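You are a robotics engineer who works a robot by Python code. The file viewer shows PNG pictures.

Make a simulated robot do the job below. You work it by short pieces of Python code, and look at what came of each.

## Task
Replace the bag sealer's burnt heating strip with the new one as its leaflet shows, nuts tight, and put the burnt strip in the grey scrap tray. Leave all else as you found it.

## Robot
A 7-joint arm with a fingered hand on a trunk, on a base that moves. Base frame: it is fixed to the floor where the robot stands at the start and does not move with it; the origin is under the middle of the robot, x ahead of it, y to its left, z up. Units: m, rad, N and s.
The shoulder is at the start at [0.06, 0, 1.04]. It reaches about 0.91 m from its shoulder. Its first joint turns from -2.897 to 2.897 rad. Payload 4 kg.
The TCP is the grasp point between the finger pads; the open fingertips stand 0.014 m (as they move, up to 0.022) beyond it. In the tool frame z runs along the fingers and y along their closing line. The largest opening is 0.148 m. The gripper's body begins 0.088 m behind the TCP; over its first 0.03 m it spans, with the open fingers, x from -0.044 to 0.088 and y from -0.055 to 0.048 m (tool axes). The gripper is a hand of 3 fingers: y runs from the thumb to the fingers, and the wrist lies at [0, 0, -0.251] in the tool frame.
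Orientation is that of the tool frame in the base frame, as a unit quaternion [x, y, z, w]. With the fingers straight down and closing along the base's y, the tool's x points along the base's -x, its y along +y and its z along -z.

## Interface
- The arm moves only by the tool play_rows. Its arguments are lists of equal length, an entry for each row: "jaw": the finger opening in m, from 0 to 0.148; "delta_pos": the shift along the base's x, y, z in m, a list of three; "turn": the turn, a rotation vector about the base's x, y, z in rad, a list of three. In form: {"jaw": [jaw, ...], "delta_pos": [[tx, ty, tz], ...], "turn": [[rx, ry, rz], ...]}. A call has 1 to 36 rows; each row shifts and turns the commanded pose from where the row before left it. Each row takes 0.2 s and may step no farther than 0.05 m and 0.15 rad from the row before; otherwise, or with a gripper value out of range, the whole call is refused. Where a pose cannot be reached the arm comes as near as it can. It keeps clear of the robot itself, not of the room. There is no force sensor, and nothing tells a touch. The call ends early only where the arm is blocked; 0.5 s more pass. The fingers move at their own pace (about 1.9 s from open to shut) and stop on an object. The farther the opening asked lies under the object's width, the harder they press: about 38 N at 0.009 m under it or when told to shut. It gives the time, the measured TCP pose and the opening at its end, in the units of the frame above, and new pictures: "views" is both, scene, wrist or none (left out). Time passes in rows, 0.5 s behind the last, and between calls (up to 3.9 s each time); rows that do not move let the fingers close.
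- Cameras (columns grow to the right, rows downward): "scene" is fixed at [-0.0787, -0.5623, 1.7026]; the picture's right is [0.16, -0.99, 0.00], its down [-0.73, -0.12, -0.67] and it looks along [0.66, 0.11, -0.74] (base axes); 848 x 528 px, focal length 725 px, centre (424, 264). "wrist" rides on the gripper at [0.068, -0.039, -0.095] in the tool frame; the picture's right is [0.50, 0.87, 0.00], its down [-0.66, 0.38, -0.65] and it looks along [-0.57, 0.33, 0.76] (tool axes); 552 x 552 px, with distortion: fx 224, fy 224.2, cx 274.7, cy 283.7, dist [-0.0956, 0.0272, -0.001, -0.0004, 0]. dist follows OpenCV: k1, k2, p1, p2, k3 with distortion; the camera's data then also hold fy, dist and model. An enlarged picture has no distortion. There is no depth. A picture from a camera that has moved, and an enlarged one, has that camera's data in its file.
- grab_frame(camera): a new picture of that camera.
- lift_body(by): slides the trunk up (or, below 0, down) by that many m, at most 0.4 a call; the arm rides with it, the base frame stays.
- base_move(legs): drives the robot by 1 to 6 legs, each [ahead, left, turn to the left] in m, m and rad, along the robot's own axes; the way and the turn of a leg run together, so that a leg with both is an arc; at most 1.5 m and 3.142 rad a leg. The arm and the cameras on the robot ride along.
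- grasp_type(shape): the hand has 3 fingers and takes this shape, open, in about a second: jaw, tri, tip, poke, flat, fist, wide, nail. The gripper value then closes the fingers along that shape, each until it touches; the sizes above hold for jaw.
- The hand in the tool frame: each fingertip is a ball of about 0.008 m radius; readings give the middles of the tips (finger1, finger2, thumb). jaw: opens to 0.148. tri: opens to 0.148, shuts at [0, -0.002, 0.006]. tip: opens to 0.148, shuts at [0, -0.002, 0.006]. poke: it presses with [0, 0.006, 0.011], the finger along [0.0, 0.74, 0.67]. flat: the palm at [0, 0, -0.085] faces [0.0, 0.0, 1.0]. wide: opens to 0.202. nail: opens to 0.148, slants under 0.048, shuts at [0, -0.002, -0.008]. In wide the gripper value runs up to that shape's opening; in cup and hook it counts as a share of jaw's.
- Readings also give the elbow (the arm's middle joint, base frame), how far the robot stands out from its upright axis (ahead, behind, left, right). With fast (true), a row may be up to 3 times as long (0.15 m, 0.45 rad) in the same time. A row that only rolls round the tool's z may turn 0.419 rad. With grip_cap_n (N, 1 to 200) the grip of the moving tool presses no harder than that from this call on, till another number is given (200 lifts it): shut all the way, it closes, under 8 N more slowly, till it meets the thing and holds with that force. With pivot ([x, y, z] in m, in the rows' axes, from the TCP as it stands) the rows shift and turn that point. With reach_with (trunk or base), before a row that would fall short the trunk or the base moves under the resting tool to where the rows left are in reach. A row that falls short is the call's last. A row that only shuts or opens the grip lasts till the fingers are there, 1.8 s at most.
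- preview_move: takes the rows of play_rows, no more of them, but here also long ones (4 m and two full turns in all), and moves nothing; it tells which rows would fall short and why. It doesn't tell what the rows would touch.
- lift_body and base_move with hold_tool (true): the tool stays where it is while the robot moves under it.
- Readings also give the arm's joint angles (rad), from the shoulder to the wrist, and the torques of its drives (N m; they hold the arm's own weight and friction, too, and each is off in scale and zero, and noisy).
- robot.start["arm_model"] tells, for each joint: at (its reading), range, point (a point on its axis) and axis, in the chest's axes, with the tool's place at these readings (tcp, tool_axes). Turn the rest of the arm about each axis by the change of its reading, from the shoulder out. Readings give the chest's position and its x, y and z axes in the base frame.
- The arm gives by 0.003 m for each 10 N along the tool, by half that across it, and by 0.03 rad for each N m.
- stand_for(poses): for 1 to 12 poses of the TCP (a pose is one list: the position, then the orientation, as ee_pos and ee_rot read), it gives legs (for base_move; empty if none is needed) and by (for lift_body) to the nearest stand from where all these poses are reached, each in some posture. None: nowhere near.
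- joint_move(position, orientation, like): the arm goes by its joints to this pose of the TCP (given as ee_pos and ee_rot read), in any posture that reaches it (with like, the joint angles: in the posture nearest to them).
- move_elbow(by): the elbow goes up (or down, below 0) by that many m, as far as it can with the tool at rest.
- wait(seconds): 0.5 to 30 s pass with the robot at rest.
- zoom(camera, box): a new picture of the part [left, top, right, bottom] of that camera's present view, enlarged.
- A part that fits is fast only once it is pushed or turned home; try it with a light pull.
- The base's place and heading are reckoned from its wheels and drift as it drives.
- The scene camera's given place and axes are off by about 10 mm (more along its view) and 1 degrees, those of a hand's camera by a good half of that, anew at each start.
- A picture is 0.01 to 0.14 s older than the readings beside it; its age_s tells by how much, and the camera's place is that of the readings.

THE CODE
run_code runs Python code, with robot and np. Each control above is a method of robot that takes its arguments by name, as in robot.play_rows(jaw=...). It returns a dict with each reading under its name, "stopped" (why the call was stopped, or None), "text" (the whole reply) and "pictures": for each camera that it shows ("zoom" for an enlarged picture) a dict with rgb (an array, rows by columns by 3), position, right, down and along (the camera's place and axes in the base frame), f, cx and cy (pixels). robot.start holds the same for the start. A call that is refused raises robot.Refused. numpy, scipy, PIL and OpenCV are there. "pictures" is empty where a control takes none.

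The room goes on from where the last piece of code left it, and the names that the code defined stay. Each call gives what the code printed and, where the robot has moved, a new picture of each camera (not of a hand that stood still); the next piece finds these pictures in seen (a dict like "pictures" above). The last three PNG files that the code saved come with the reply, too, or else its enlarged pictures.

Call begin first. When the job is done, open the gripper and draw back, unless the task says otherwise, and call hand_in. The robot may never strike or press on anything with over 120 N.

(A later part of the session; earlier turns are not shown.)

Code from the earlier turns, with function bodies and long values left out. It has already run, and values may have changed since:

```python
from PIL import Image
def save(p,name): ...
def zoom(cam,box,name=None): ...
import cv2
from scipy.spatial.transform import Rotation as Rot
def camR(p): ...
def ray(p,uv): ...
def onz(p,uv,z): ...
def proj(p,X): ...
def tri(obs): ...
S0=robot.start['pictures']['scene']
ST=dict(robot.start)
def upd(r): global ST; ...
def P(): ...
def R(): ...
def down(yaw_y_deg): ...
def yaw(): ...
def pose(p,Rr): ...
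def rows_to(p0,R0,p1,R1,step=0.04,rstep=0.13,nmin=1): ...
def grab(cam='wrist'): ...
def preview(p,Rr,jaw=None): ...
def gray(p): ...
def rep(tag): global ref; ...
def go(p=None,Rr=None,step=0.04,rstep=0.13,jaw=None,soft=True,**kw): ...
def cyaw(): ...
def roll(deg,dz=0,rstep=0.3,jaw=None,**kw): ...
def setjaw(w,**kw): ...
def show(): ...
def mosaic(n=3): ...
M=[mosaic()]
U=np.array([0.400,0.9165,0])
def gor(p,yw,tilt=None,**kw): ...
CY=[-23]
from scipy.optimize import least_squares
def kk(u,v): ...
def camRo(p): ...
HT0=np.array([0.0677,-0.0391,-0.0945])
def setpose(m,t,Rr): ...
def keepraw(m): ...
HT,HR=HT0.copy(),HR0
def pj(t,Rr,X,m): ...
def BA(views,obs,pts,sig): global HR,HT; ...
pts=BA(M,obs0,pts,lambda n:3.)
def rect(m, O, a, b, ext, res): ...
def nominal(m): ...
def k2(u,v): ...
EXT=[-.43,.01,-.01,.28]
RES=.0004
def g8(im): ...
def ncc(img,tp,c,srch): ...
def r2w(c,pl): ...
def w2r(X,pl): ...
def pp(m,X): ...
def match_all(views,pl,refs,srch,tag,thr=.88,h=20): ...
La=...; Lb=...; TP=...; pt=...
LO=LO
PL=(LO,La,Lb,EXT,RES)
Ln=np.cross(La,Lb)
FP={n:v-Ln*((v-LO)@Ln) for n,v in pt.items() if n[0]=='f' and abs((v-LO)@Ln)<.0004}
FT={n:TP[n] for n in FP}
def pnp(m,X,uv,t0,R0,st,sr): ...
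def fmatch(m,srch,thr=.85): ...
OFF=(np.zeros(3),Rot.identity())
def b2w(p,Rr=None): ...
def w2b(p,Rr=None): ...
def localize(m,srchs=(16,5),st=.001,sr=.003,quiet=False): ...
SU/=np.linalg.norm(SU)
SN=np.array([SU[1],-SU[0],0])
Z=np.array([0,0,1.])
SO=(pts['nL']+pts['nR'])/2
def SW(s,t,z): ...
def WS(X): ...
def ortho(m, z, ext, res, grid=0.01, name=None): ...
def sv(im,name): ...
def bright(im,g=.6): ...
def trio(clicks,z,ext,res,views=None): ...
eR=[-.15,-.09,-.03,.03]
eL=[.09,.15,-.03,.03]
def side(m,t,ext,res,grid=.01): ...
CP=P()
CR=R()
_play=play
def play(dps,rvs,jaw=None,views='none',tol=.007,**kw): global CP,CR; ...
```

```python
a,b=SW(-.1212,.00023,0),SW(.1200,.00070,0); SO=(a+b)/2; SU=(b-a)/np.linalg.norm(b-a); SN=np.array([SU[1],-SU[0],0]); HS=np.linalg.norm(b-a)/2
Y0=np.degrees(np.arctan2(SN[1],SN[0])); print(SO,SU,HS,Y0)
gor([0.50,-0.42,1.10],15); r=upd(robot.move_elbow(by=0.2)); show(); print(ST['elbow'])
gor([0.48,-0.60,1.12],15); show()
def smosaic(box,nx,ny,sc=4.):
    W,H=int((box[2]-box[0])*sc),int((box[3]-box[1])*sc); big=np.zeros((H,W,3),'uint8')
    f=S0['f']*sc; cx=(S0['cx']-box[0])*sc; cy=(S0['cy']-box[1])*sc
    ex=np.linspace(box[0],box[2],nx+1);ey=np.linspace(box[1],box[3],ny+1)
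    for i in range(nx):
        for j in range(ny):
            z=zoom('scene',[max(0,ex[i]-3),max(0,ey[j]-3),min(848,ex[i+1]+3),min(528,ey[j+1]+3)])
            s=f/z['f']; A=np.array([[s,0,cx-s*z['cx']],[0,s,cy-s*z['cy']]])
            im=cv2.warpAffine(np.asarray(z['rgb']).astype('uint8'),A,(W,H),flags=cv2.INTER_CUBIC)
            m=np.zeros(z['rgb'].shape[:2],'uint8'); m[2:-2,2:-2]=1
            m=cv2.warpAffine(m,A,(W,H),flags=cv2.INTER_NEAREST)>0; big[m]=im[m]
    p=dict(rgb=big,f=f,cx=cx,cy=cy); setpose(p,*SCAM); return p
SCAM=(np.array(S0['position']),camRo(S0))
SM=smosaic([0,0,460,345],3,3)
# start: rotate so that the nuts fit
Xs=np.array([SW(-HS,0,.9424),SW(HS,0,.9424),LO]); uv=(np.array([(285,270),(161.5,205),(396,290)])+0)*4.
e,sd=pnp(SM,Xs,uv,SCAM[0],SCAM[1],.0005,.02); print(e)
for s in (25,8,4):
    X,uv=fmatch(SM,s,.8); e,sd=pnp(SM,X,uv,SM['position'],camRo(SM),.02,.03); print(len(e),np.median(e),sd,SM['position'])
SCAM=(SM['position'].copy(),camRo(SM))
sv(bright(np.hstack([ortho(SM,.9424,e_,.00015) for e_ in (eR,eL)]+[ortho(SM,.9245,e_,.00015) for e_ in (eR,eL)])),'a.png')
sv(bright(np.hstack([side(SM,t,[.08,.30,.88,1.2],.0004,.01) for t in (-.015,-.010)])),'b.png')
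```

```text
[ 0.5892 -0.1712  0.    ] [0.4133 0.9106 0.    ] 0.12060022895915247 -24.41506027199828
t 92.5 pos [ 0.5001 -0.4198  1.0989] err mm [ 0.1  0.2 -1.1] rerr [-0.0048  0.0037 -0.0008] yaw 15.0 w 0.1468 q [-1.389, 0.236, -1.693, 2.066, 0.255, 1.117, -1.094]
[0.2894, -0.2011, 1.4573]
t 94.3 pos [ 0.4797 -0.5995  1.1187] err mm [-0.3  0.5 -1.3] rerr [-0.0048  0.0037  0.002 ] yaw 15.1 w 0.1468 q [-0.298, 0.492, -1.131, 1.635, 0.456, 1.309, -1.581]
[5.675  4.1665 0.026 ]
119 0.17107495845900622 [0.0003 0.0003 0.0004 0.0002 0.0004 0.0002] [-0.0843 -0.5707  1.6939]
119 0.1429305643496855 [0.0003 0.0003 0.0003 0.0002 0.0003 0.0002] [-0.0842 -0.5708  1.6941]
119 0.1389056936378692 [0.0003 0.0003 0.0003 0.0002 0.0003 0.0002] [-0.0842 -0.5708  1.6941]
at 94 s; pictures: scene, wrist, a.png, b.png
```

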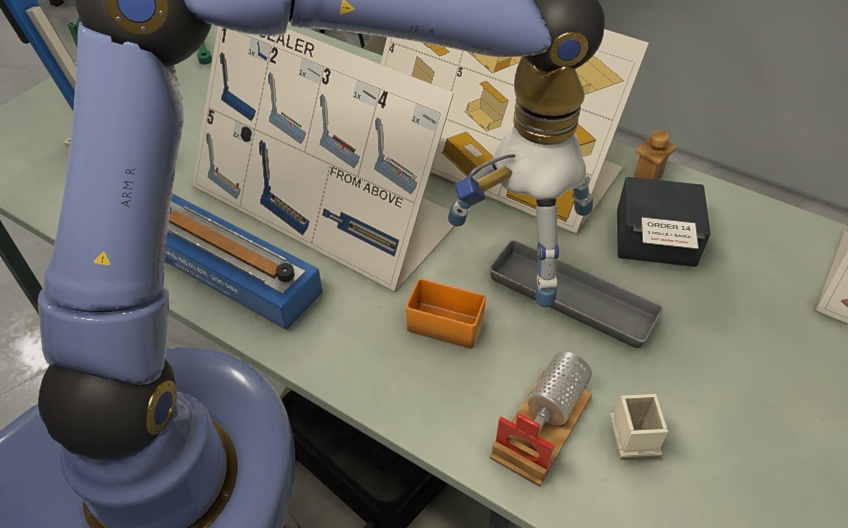

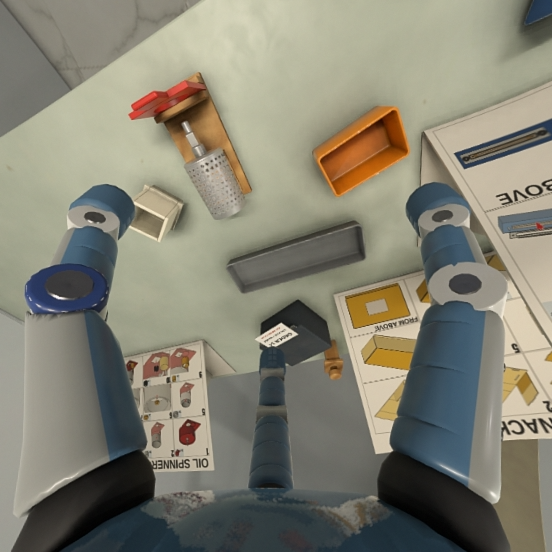

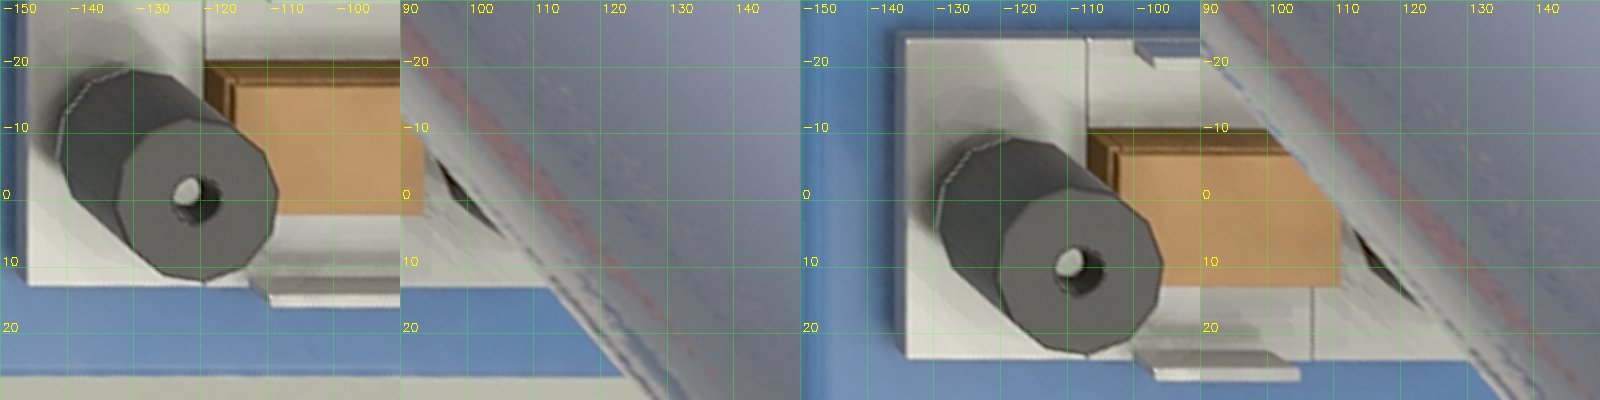

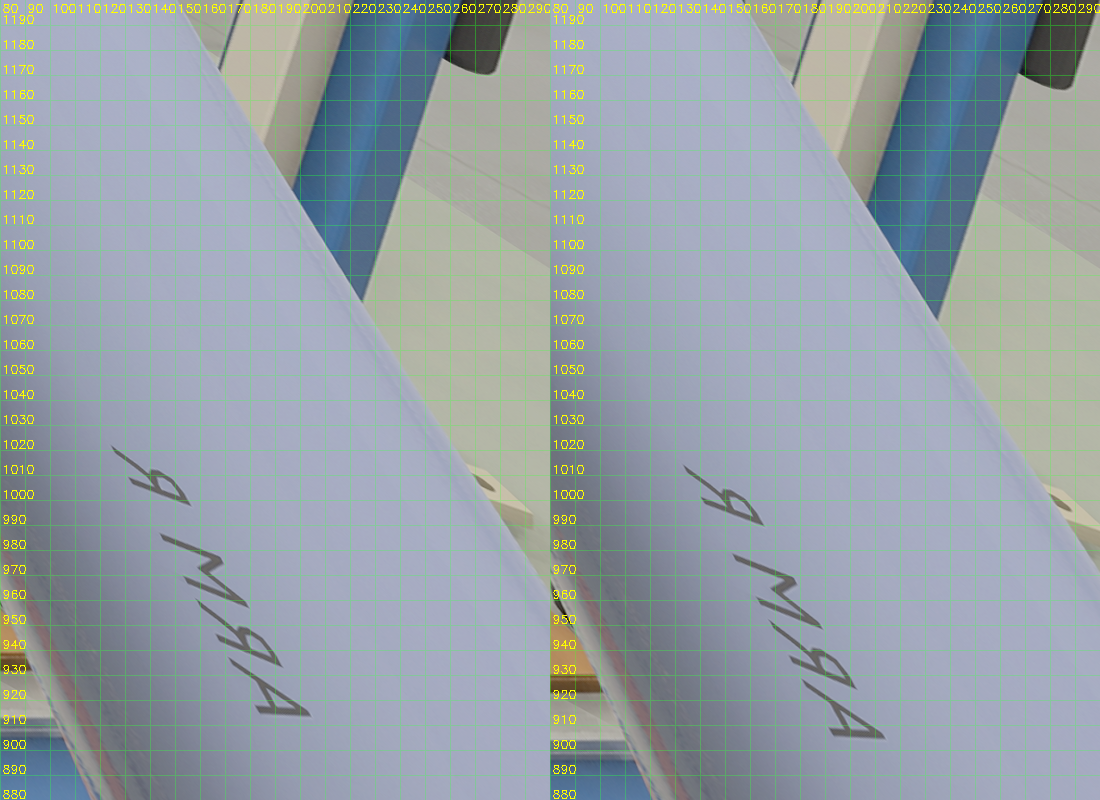

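```python
MT=localize(mosaic())
SM0=dict(S0); setpose(SM0,*SCAM)
for n,a,b in [('trayA',(513,240),(365,258)),('trayB',(662,308),(241,293)),('trayC',(643,343),(227,265)),('trayD',(489,272),(360,221))]:
    w=dict(seen['wrist']); setpose(w,MT['position'],camRo(MT)); X,e=tri([(SM0,a),(w,b)]); print(n,WS(X),e)
print('leaf corner',WS(LO))
sv(ortho(MT,.862,[-.75,-.1,-.15,.35],.0005,.05),'a.png')
def gow(s,t,z,yw=None,tilt=None,**kw):
    # go to sealer coordinates (yaw relative to the sealer's normal)
    if yw is not None:
        d=yw+Y0-np.degrees(OFF[1].as_rotvec()[2])-CY[0]
        if abs(d)>1e-6: roll(d)
        CY[0]+=d
    Rr=down(CY[0])
    if tilt is not None: Rr=Rot.from_rotvec(OFF[1].inv().apply(tilt))*Rr
    return go(w2b(SW(s,t,z)),Rr,**kw)
setjaw(.045)
gow(-.2,0,1.08,0); gow(-HS,0,.975); show()
m=localize(mosaic()); print(WS(m['T'][0]))
SM=smosaic([0,0,460,345],3,3); sv(SM['rgb'],'b.png')
sv(bright(np.hstack([side(SM,t,[.08,.30,.88,1.2],.0004,.01) for t in (-.015,-.010)])),'c.png')
```

```text
loc n 17 med 0.06 sd mm [0.5158 0.3314 0.2726] TCP [ 0.4792 -0.6011  1.1181] -cmd mm [-0.7616 -1.0551 -1.9377] rot [-0.0015  0.0032  0.0017]
trayA [-0.3364  0.2704  0.8822] [0.0015, 0.0015]
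trayB [-0.578   0.2639  0.8869] [0.0002, 0.0002]
trayC [-0.5769  0.2006  0.8758] [0.0008, 0.0008]
trayD [-0.3362  0.1954  0.8808] [0.0014, 0.0014]
leaf corner [-0.2329  0.0997  0.8643]
t 101.5 pos [ 0.5402 -0.2842  0.9726] err mm [ 0.8692 -3.1629 -2.4   ] rerr [-0.0016  0.0061  0.003 ] yaw -24.2 w 0.0431 q [-1.459, 0.721, -1.466, 2.285, 0.892, 0.998, -0.553]
loc n 23 med 0.14 sd mm [0.2134 0.1665 0.2529] TCP [ 0.5402 -0.284   0.9731] -cmd mm [ 0.8337 -3.0013 -1.8892] rot [-0.0001  0.0064  0.0022]
[-0.123   0.002   0.9731]
at 102 s; pictures: scene, wrist, a.png, b.png, c.png
```

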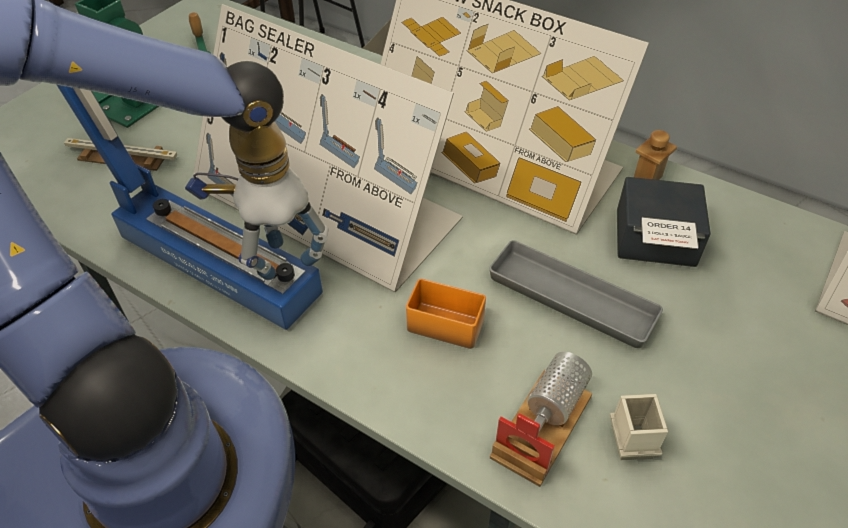

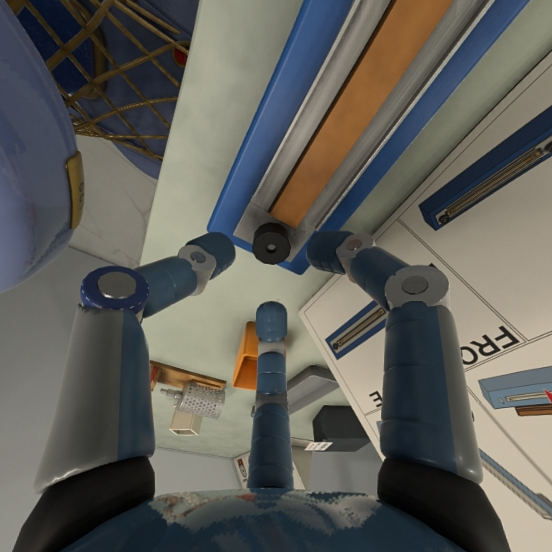

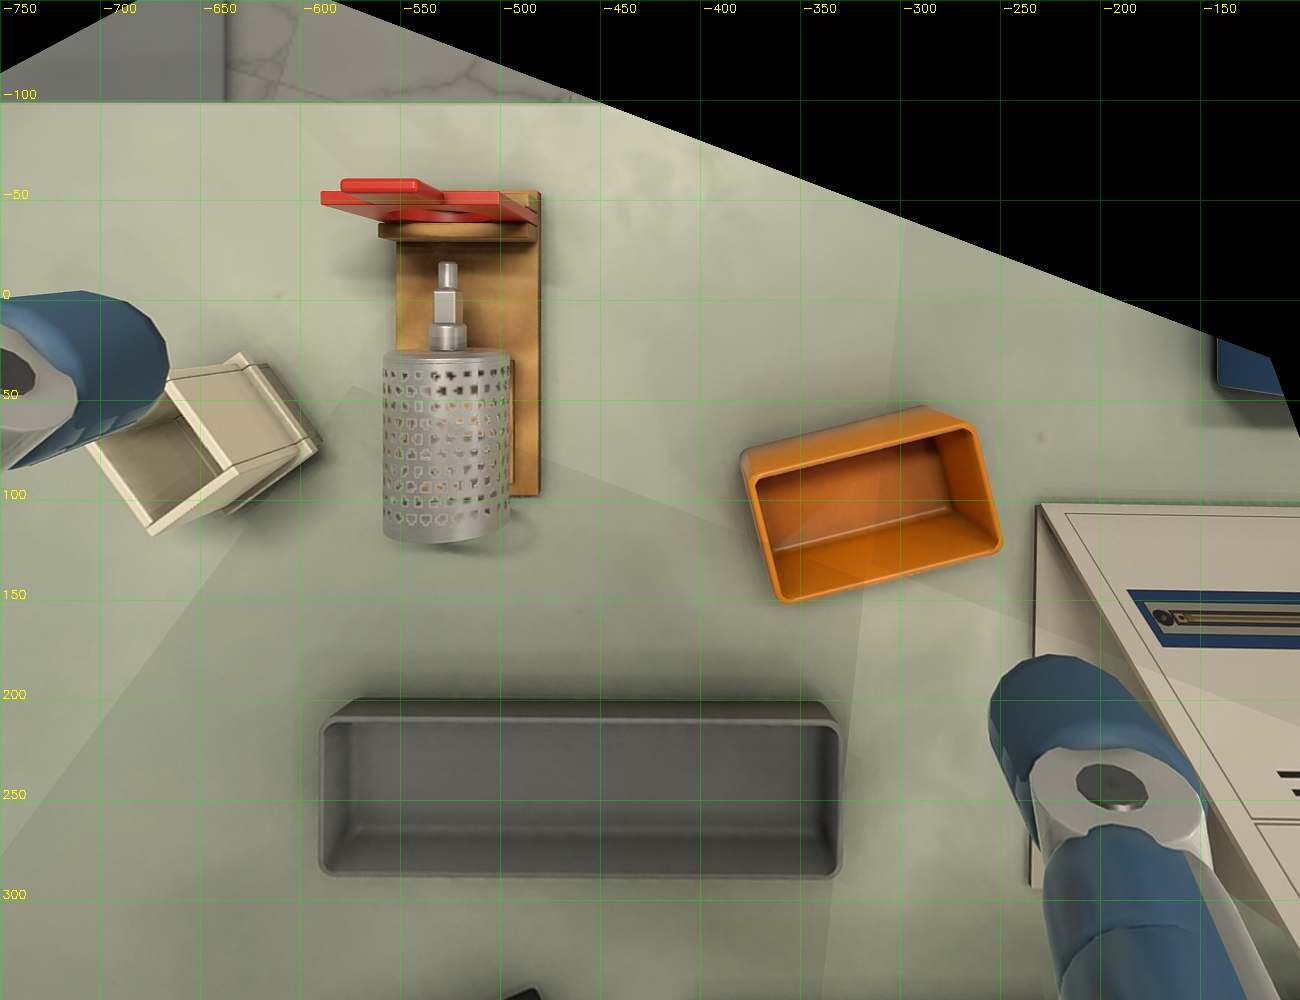

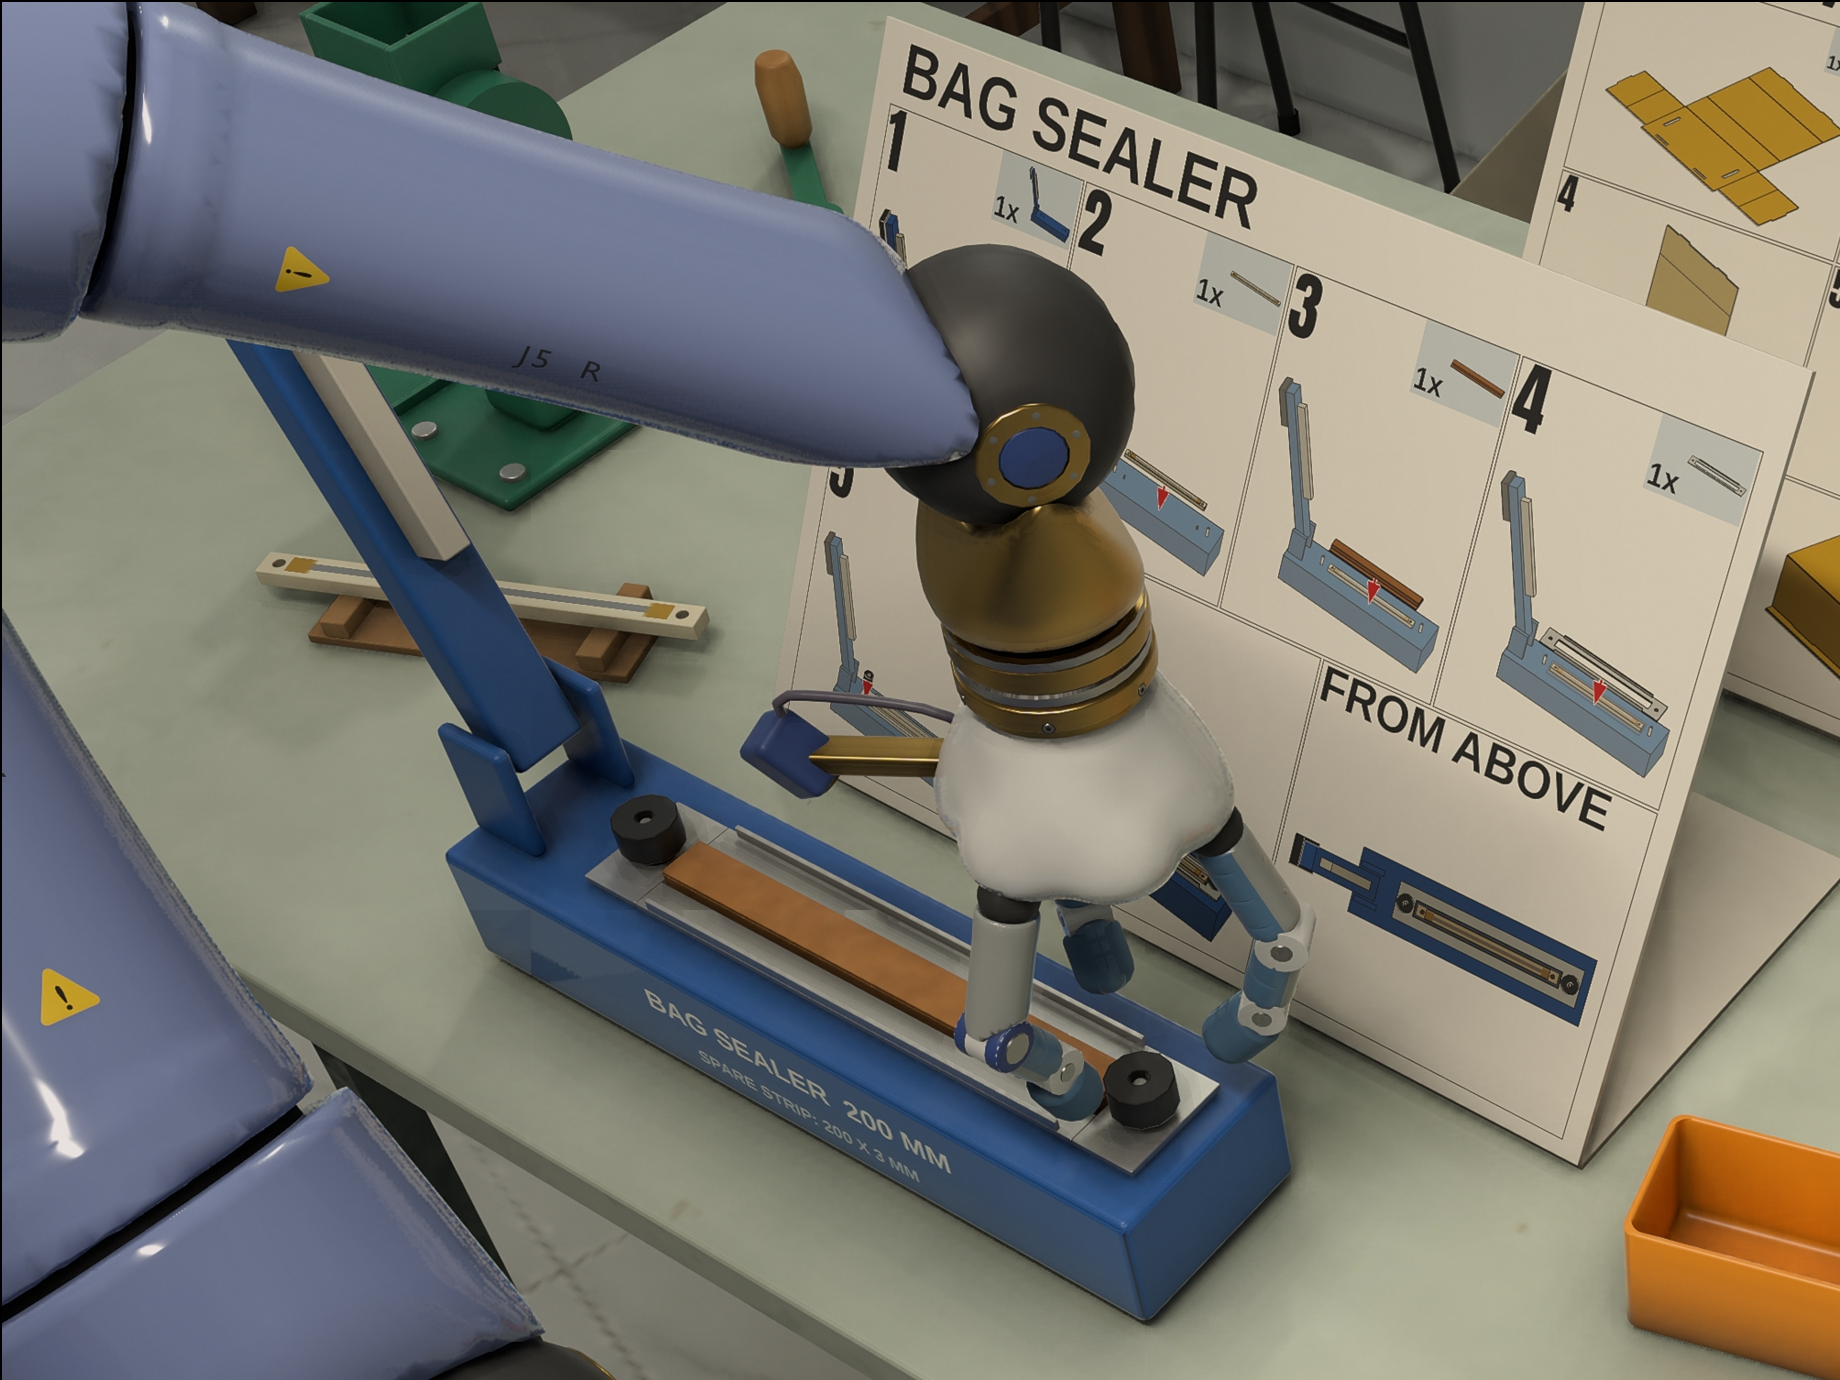

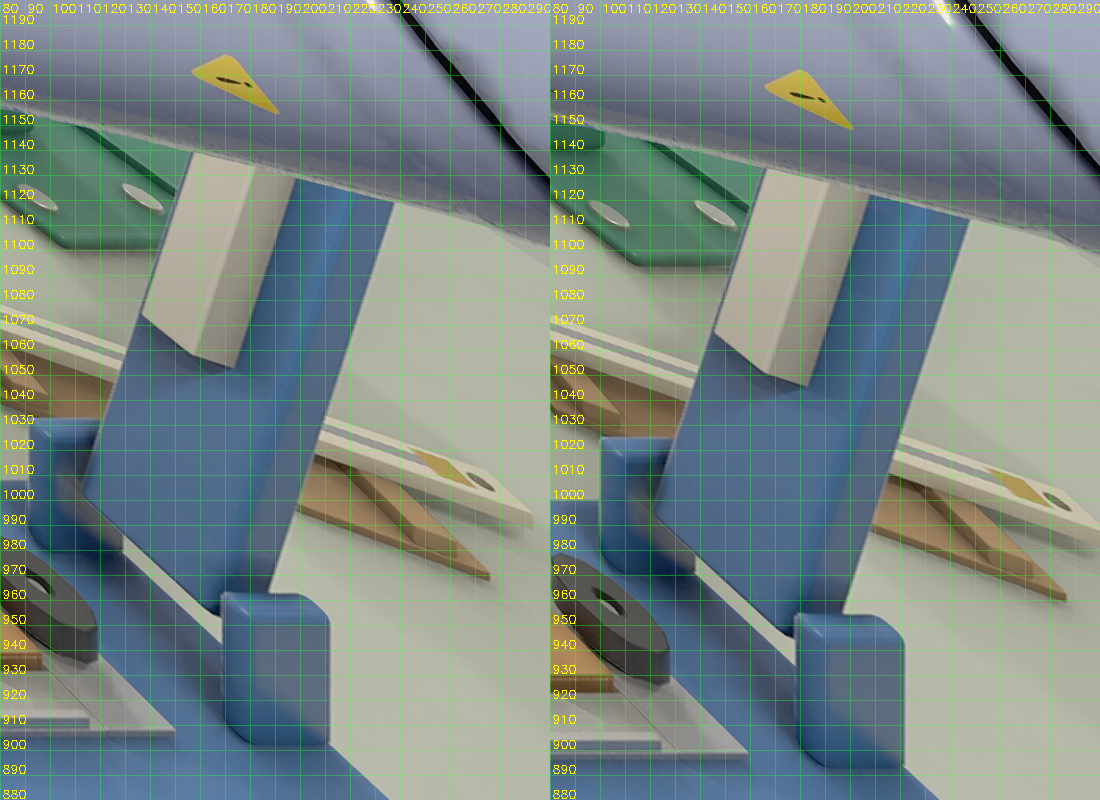

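```python
def toolview(m):
    q=dict(m); setpose(q,HT,HR); return q
def gridim(im,ext,res,grid,flip=False):
    ov=im.copy()
    for s in np.arange(np.ceil(ext[0]/grid-1e-6),ext[1]/grid)*grid:
        x=int(round((s-ext[0])/res)); cv2.line(ov,(x,0),(x,im.shape[0]),(0,255,0),1)
        for q in(im,ov): cv2.putText(q,'%g'%round(s*1e3,1),(x+2,12),0,.4,(255,255,0),1)
    for z in np.arange(np.ceil(ext[2]/grid-1e-6),ext[3]/grid)*grid:
        y=int(round((ext[3]-z)/res)); cv2.line(ov,(0,y),(im.shape[1],y),(0,255,0),1)
        for q in(im,ov): cv2.putText(q,'%g'%round(z*1e3,1),(2,y-2),0,.4,(255,255,0),1)
    return cv2.addWeighted(im,.7,ov,.3,0)
def thumbprof(m,x):
    e=[-.01,.09,-.025,.11]
    return gridim(rect(toolview(m),np.array([x,0,0]),np.array([0,-1.,0]),np.array([0,0,-1.]),e,.0002).copy(),e,.0002,.01)
setjaw(.024); m2=mosaic(); print(ST['fingertips'],m['tips'])
sv(bright(np.hstack([thumbprof(m2,0),thumbprof(m2,.008),thumbprof(m,0)])),'a.png')
setjaw(.045)
e=[.12,.22,-.05,.05]
sv(bright(np.vstack([np.hstack([ortho(v,z,e,.00025) for v in (SM,M[9],M[4],M[1])]) for z in (.921,.98)])),'b.png')
```

```text
[[0.0161, 0.0088, 0.0064], [-0.0157, 0.0089, 0.0063], [-0.0001, -0.0189, 0.0045]] [[0.0258, 0.0145, 0.0066], [-0.0264, 0.015, 0.0061], [0.0004, -0.0299, 0.0063]]
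at 104 s; pictures: scene, wrist, a.png, b.png
```

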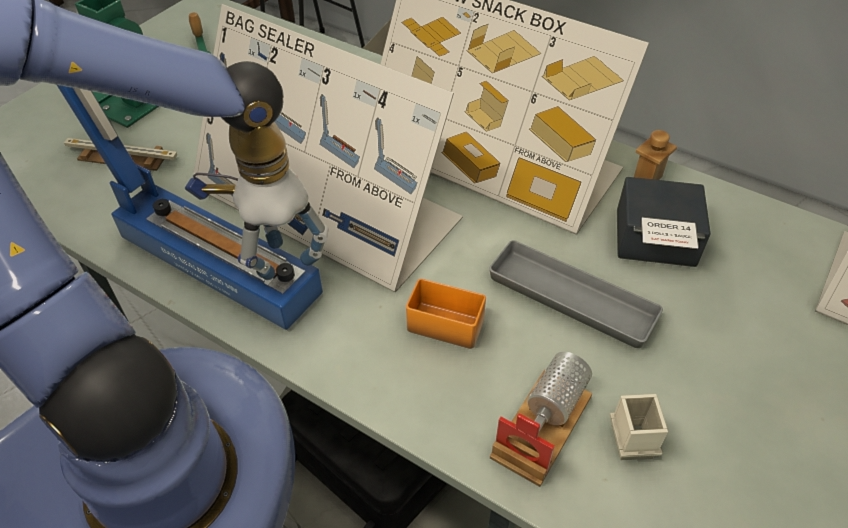

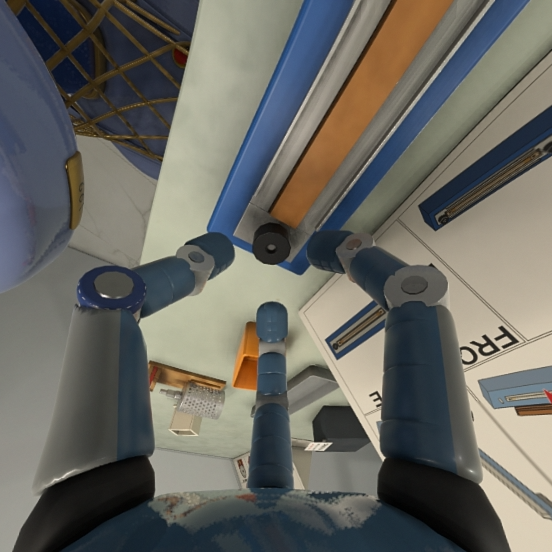

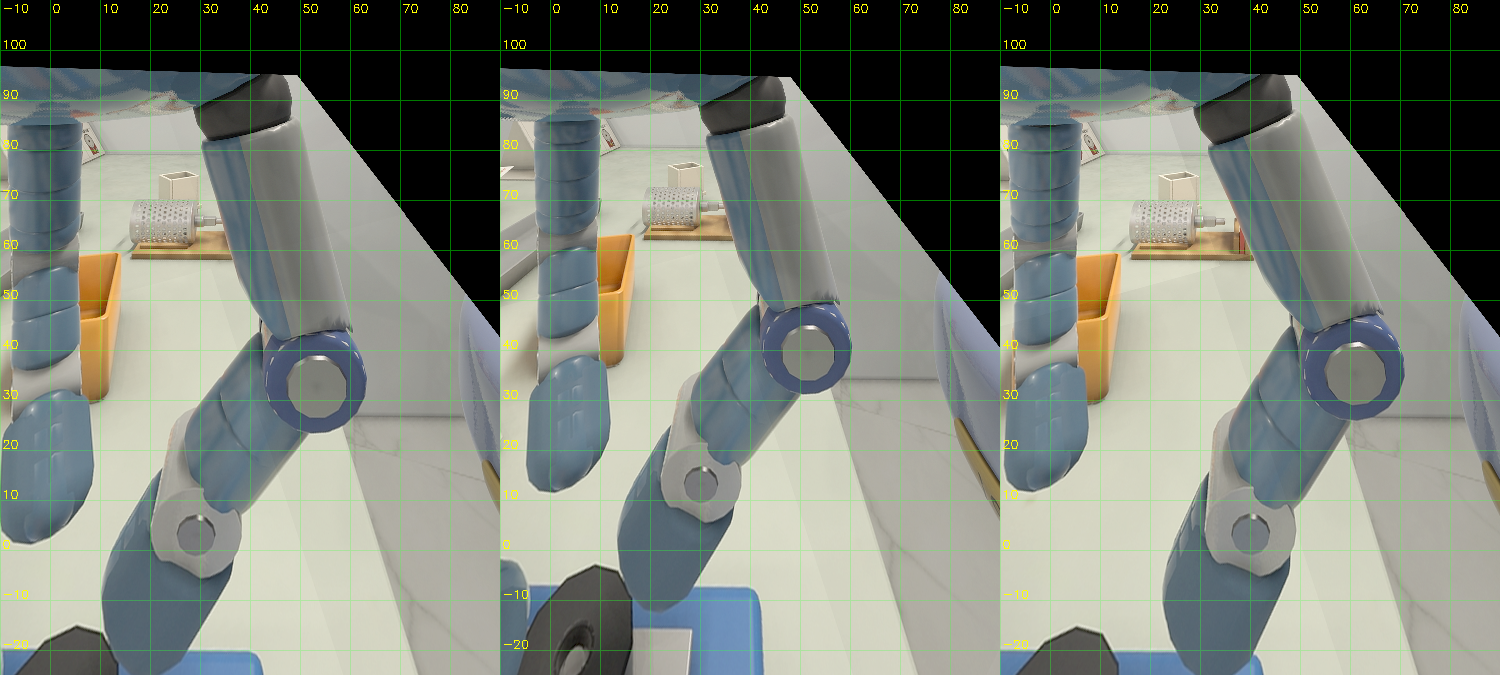

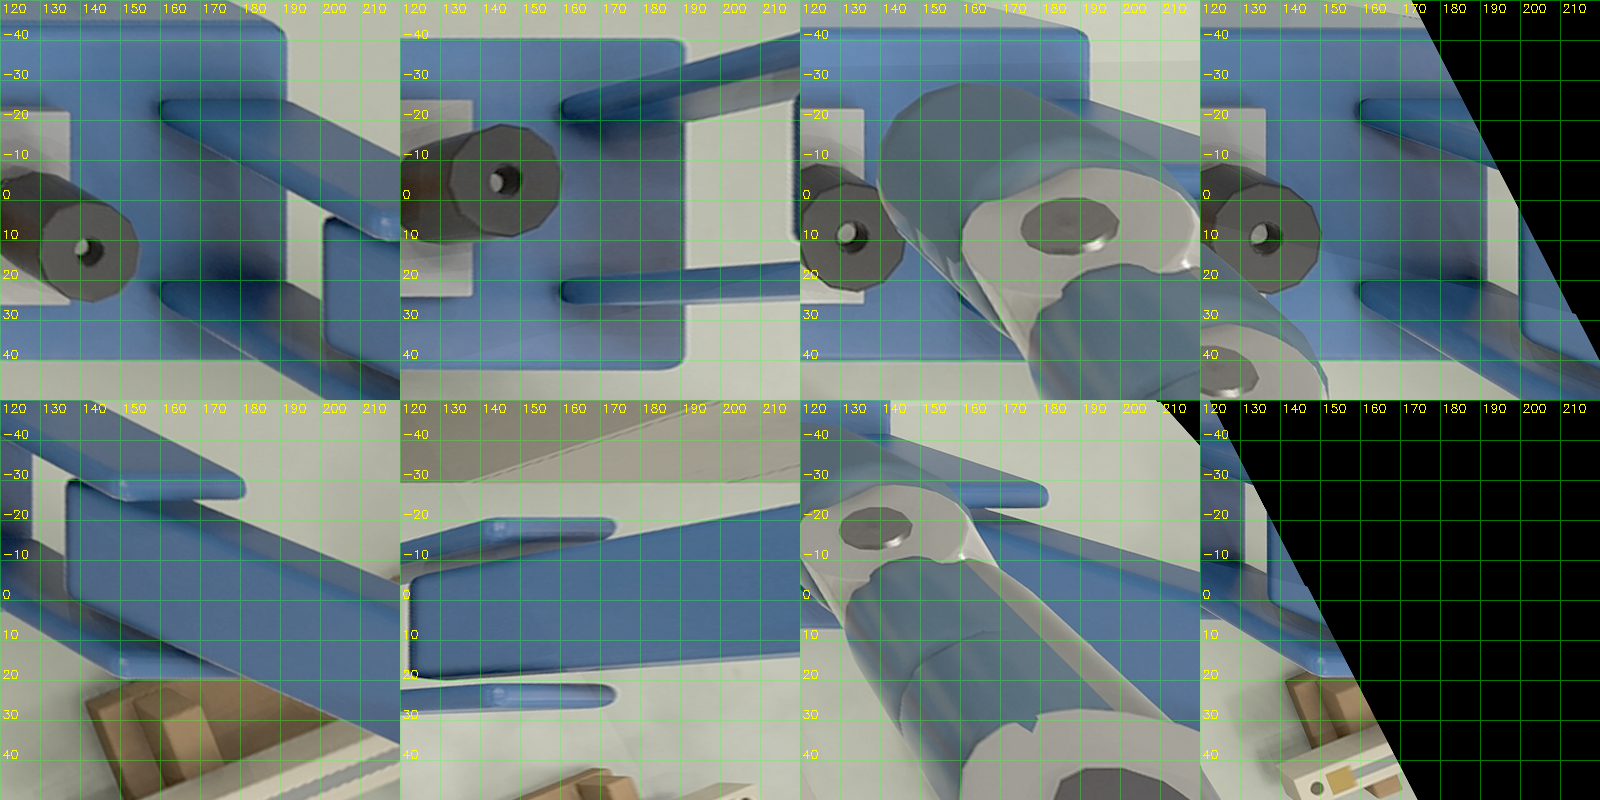

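```python
def where(n=3,quiet=True):
    global LM
    LM=localize(mosaic(n),quiet=quiet); return WS(LM['T'][0])
def nudge(d,dr=None,n=2,**kw):
    # d in sealer axes (m), dr rotation vector in sealer axes
    v=OFF[1].inv().apply(d[0]*SU+d[1]*SN+d[2]*Z); r_=np.zeros(3) if dr is None else OFF[1].inv().apply(dr[0]*SU+dr[1]*SN+dr[2]*Z)
    n=max(n,int(np.ceil(np.linalg.norm(v)/.004)))
    return play([v/n]*n,[r_/n]*n,**kw)
def tiltof(m):
    z=m['T'][1].as_matrix()[:,2]; y=m['T'][1].as_matrix()[:,1]
    return np.array([z@SU,z@SN]),np.degrees(np.arctan2(y[1],y[0]))-Y0
def settle(tg,tol=.0004,it=5,gain=.8):
    for i in range(it):
        w=where(); e=np.array(tg)-w; print(' at',w*1e3,'tilt',tiltof(LM)[0],'yaw %.2f'%tiltof(LM)[1])
        if np.abs(e).max()<tol or i==it-1: break
        nudge(e*gain)
    return w
def rd(): return WS(b2w(P()))*1e3
settle([-HS,0,.972])
for d in (-30,-30,30,30,30,30,30,-90):
    roll(d); CY[0]+=d; print(d,where()*1e3,tiltof(LM),ST['joint angles'])
sv(SM['rgb'][:8,:8],'a.png')
```

```text
at [-122.9037    1.9237  973.21  ] tilt [-0.0008 -0.0057] yaw 0.17
 at [-120.5122   -0.7193  972.2195] tilt [-0.0013 -0.0043] yaw 0.15
 at [-120.513    -0.5968  972.1253] tilt [-0.0011 -0.0048] yaw 0.15
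 at [-121.2398   -0.0931  971.921 ] tilt [-0.0011 -0.0053] yaw 0.14
 at [-121.2067   -0.0362  971.9574] tilt [-0.0011 -0.0051] yaw 0.15
-30 [-121.3191   -0.087   971.5326] (array([-0.0008, -0.006 ]), np.float64(-30.20743411176428)) [-1.477, 0.845, -1.534, 2.292, 0.995, 1.1, -0.113]
-30 [-120.8238   -0.8792  972.0694] (array([ 0.0018, -0.0044]), np.float64(-60.21207561181928)) [-1.482, 0.948, -1.59, 2.292, 1.063, 1.194, 0.353]
30 [-120.6404   -0.2651  972.0145] (array([-0.    , -0.0065]), np.float64(-29.884845797223626)) [-1.478, 0.834, -1.531, 2.29, 0.984, 1.093, -0.11]
30 [-120.3884    0.0308  971.6864] (array([-0.0026, -0.0068]), np.float64(0.2786461660656627)) [-1.468, 0.728, -1.464, 2.29, 0.901, 0.997, -0.557]
30 [-120.3217   -0.3727  970.7549] (array([-0.0046, -0.0034]), np.float64(30.241547658558844)) [-1.443, 0.602, -1.382, 2.293, 0.785, 0.897, -0.972]
30 [-119.5757   -0.6029  971.8689] (array([-0.0053, -0.0018]), np.float64(60.19730789637222)) [-1.401, 0.497, -1.293, 2.293, 0.668, 0.824, -1.386]
30 [-119.9662   -0.0386  972.3802] (array([-0.0041,  0.0014]), np.float64(90.38467236765476)) [-1.326, 0.396, -1.175, 2.293, 0.536, 0.761, -1.785]
-90 [-120.6057    0.7795  972.13  ] (array([-0.0052, -0.0056]), np.float64(-0.23743609175489766)) [-1.468, 0.733, -1.468, 2.286, 0.902, 1.002, -0.548]
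at 113 s; pictures: scene, wrist, a.png
```

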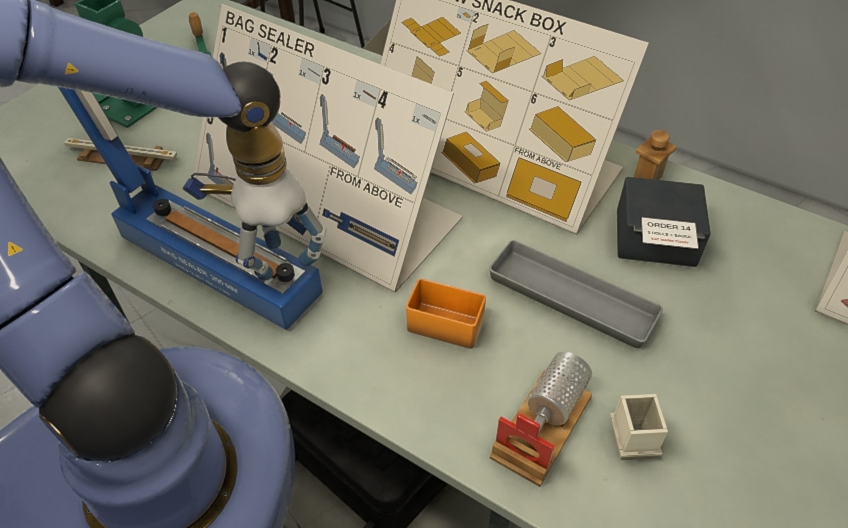

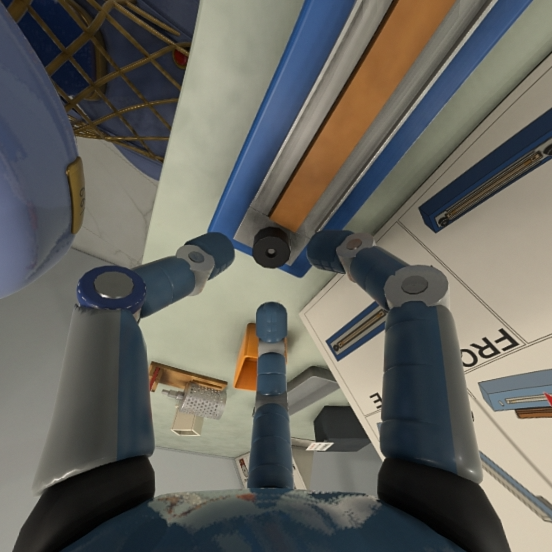

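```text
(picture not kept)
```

```python
cr=CR; play([[0,0,0]],[np.cross(.0025*SU+.004*SN,Z)]); CR=cr
CP=SW(-.1204,-.0002,.9718)
gow(-HS,0,.96,-45,jaw=.04); gow(-HS,0,.9465,step=.005)
settle([-HS,0,.9462],it=3)
def close_view(m,z,s0=-HS,w=.035,res=.00015): return bright(ortho(m,z,[s0-w,s0+w,-w,w],res))
a=close_view(LM,.9424)
r=setjaw(0.0,grip_cap_n=20); print(r['text'])
r=play([[0,0,0]]*3,[[0,0,0]]*3); print(ST['grip_width'],ST['fingertips'])
print(where()*1e3)
sv(np.hstack([a,close_view(LM,.9424)]),'a.png')
zoom('scene',[225,215,345,305],'b.png')
```

```text
at [-119.5799   -1.3478  945.6917] tilt [-0.0029 -0.0019] yaw -44.68
 at [-121.1146    0.022   947.3468] tilt [-0.0029 -0.0021] yaw -44.70
 at [-120.2218    0.9757  947.0075] tilt [-0.003  -0.0022] yaw -44.68
clock: 119.7
ee_pos: [0.5404, -0.2795, 0.9469]
ee_rot: [0.984, 0.181, -0.001, 0.0]
grip_width: 0.019
shape: tri
fingertips: [[0.0137, 0.0085, 0.0049], [-0.0162, 0.0084, 0.0058], [-0.0008, -0.0169, 0.0062]]
joint angles: [-1.442, 0.922, -1.482, 2.311, 1.101, 1.093, 0.077]
joint torques: [0.23, -9.55, -6.04, -3.35, -0.26, -0.39, -0.05]
elbow: [0.3881, -0.0277, 1.3318]
joints allow a turn about the tool's z of: [3.142, -4.014]
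trunk travel left (down, up): [-0.566, 0.024]
robot x, y, heading: [0.1623, -0.2175, -0.412]
stands out: [0.433, 0.347, 0.346, 0.327]
chest position: [0.1616, -0.2163, 1.1311]
chest axes: [[0.917, -0.3989, 0.0], [0.3989, 0.917, -0.0003], [0.0001, 0.0003, 1.0]]
0.0195 [[0.0137, 0.0085, 0.0049], [-0.0159, 0.0089, 0.0045], [-0.0008, -0.0169, 0.0062]]
[-119.7895    0.7939  946.3514]
at 121 s; pictures: scene, wrist, a.png, b.png
```

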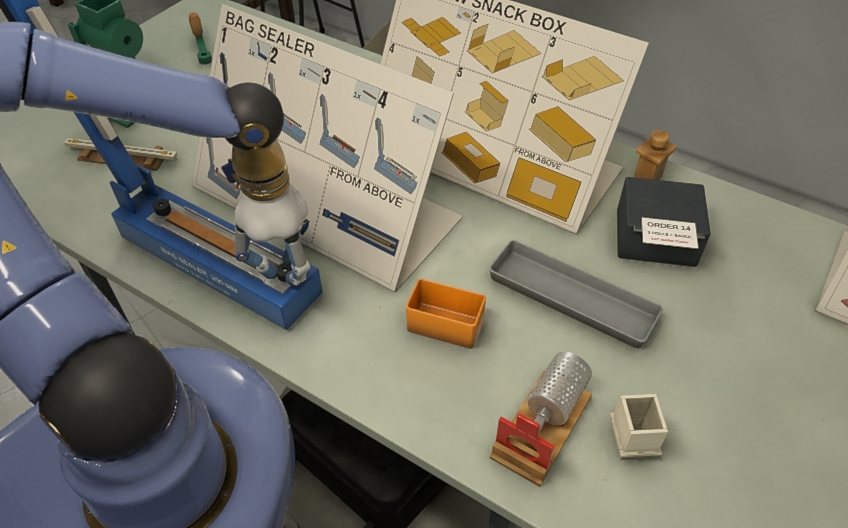

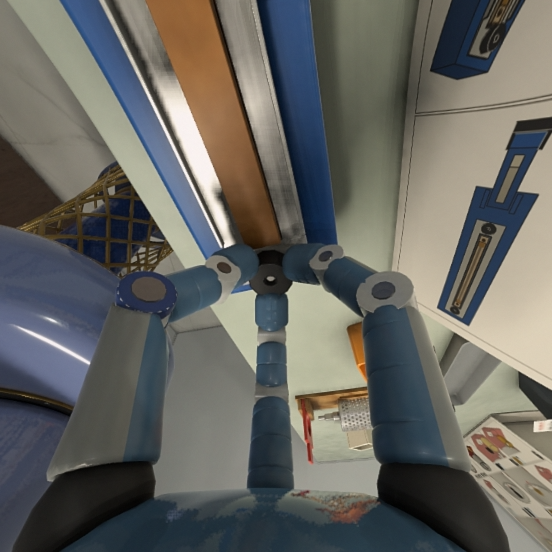

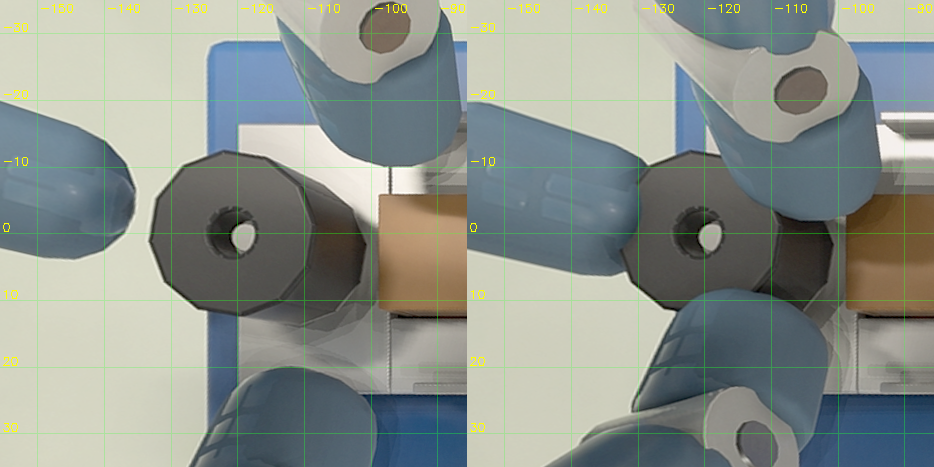

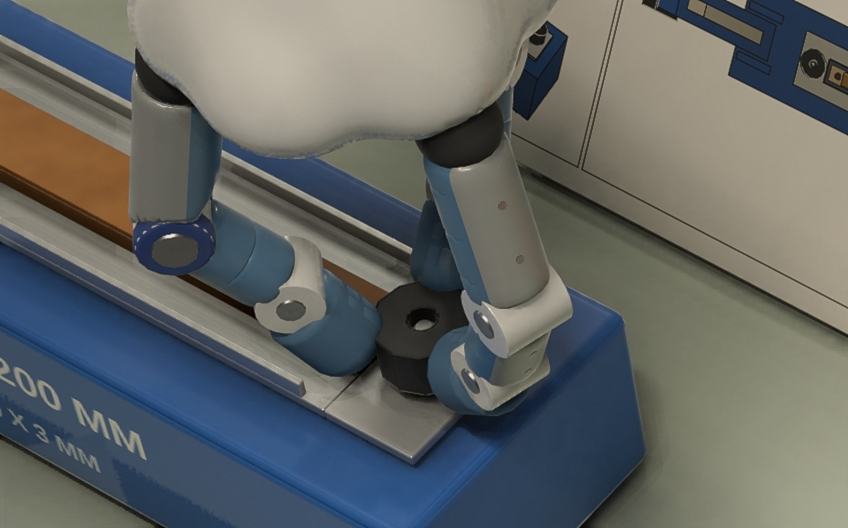

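```python
ims=[close_view(LM,.9424,w=.025,res=.000125)]
for d in (10,10,25):
    roll(d,rstep=.08); CY[0]+=d; w=where(); print(w*1e3,tiltof(LM),ST['joint torques'],ST['grip_width'],ST['fingertips'])
    ims.append(close_view(LM,.9424,w=.025,res=.000125))
sv(np.hstack(ims),'a.png')
```

```text
[-118.8582    1.422   946.0245] (array([ 0.0022, -0.0009]), np.float64(-35.46433008954463)) [0.94, -9.86, -6.22, -2.65, -0.66, -0.84, -0.23] 0.0189 [[0.0118, 0.0091, 0.0051], [-0.0165, 0.0066, 0.0062], [-0.0008, -0.0169, 0.0062]]
[-119.637     0.3745  945.9737] (array([ 0.0027, -0.0067]), np.float64(-25.484238480850102)) [0.39, -10.33, -6.16, -4.01, -0.06, -0.69, -0.23] 0.0195 [[0.0118, 0.0107, 0.0045], [-0.0161, 0.0068, 0.0048], [0.0003, -0.0169, 0.0061]]
[-122.2702    0.2764  946.4013] (array([ 0.0038, -0.0086]), np.float64(-0.29952114812769537)) [-1.46, -10.33, -4.6, -6.34, 0.97, -0.34, -0.15] 0.0195 [[0.0158, 0.0084, 0.005], [-0.0131, 0.0081, 0.0051], [-0.0001, -0.0171, 0.0066]]
at 125 s; pictures: scene, wrist, a.png
```

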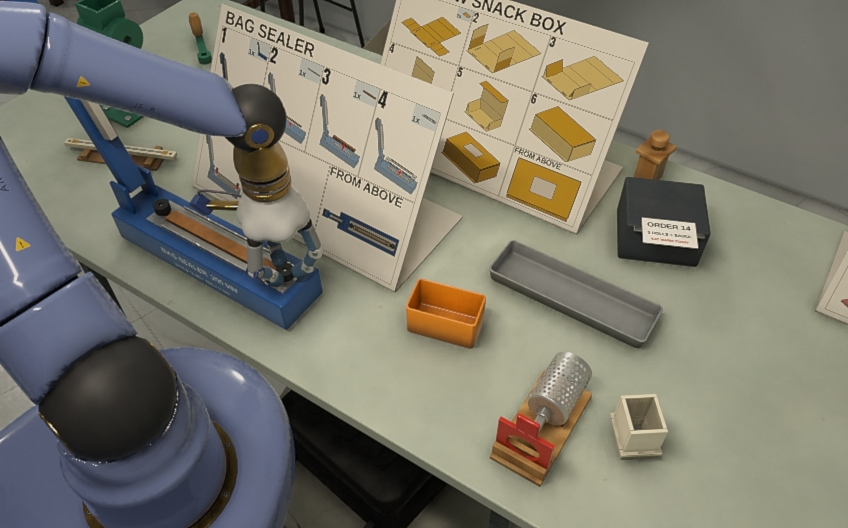

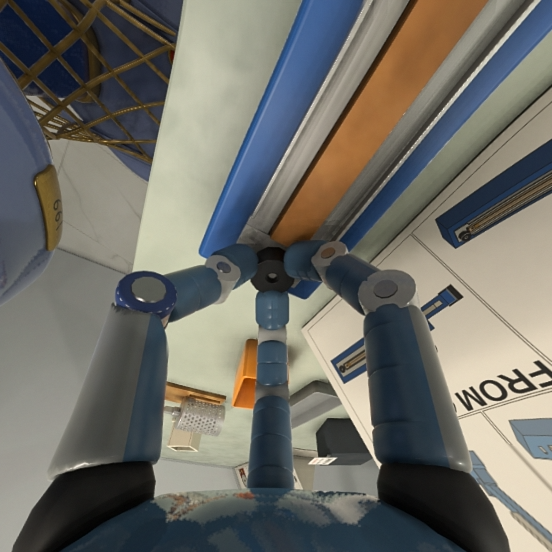

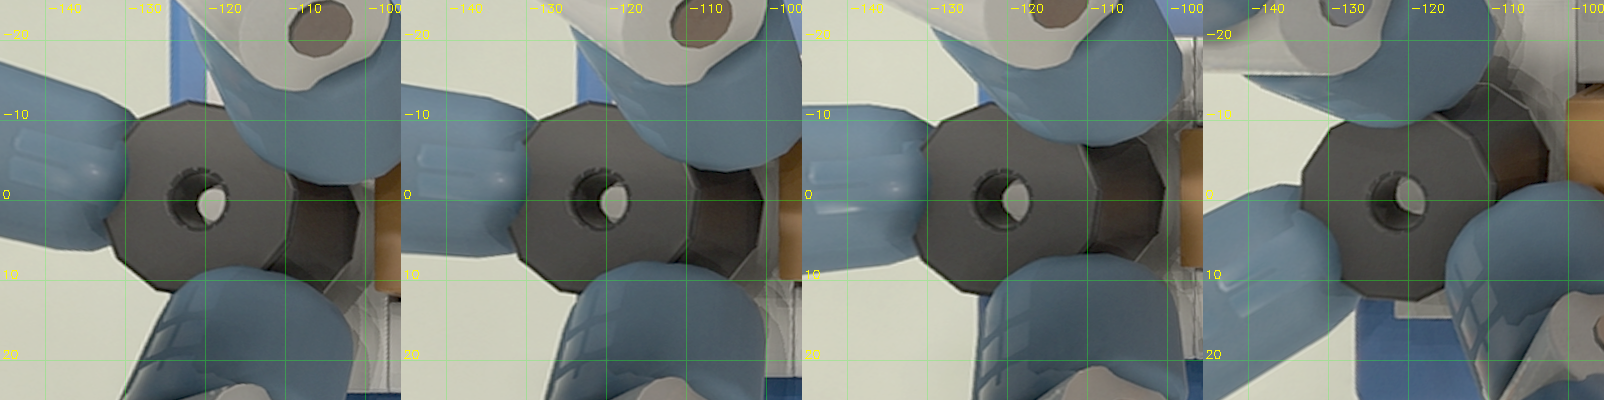

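```python
setjaw(.045); gow(-HS,0,.975,step=.01); w=where()
S1=smosaic([100,160,340,340],2,2,sc=6.)
A=[bright(ortho(v,.9424,[-HS-.035,-HS+.035,-.035,.035],.00014)) for v in (SM,S1,M[0],LM)]
sv(np.hstack(A),'a.png')
```

```text
at 127 s; pictures: scene, wrist
```

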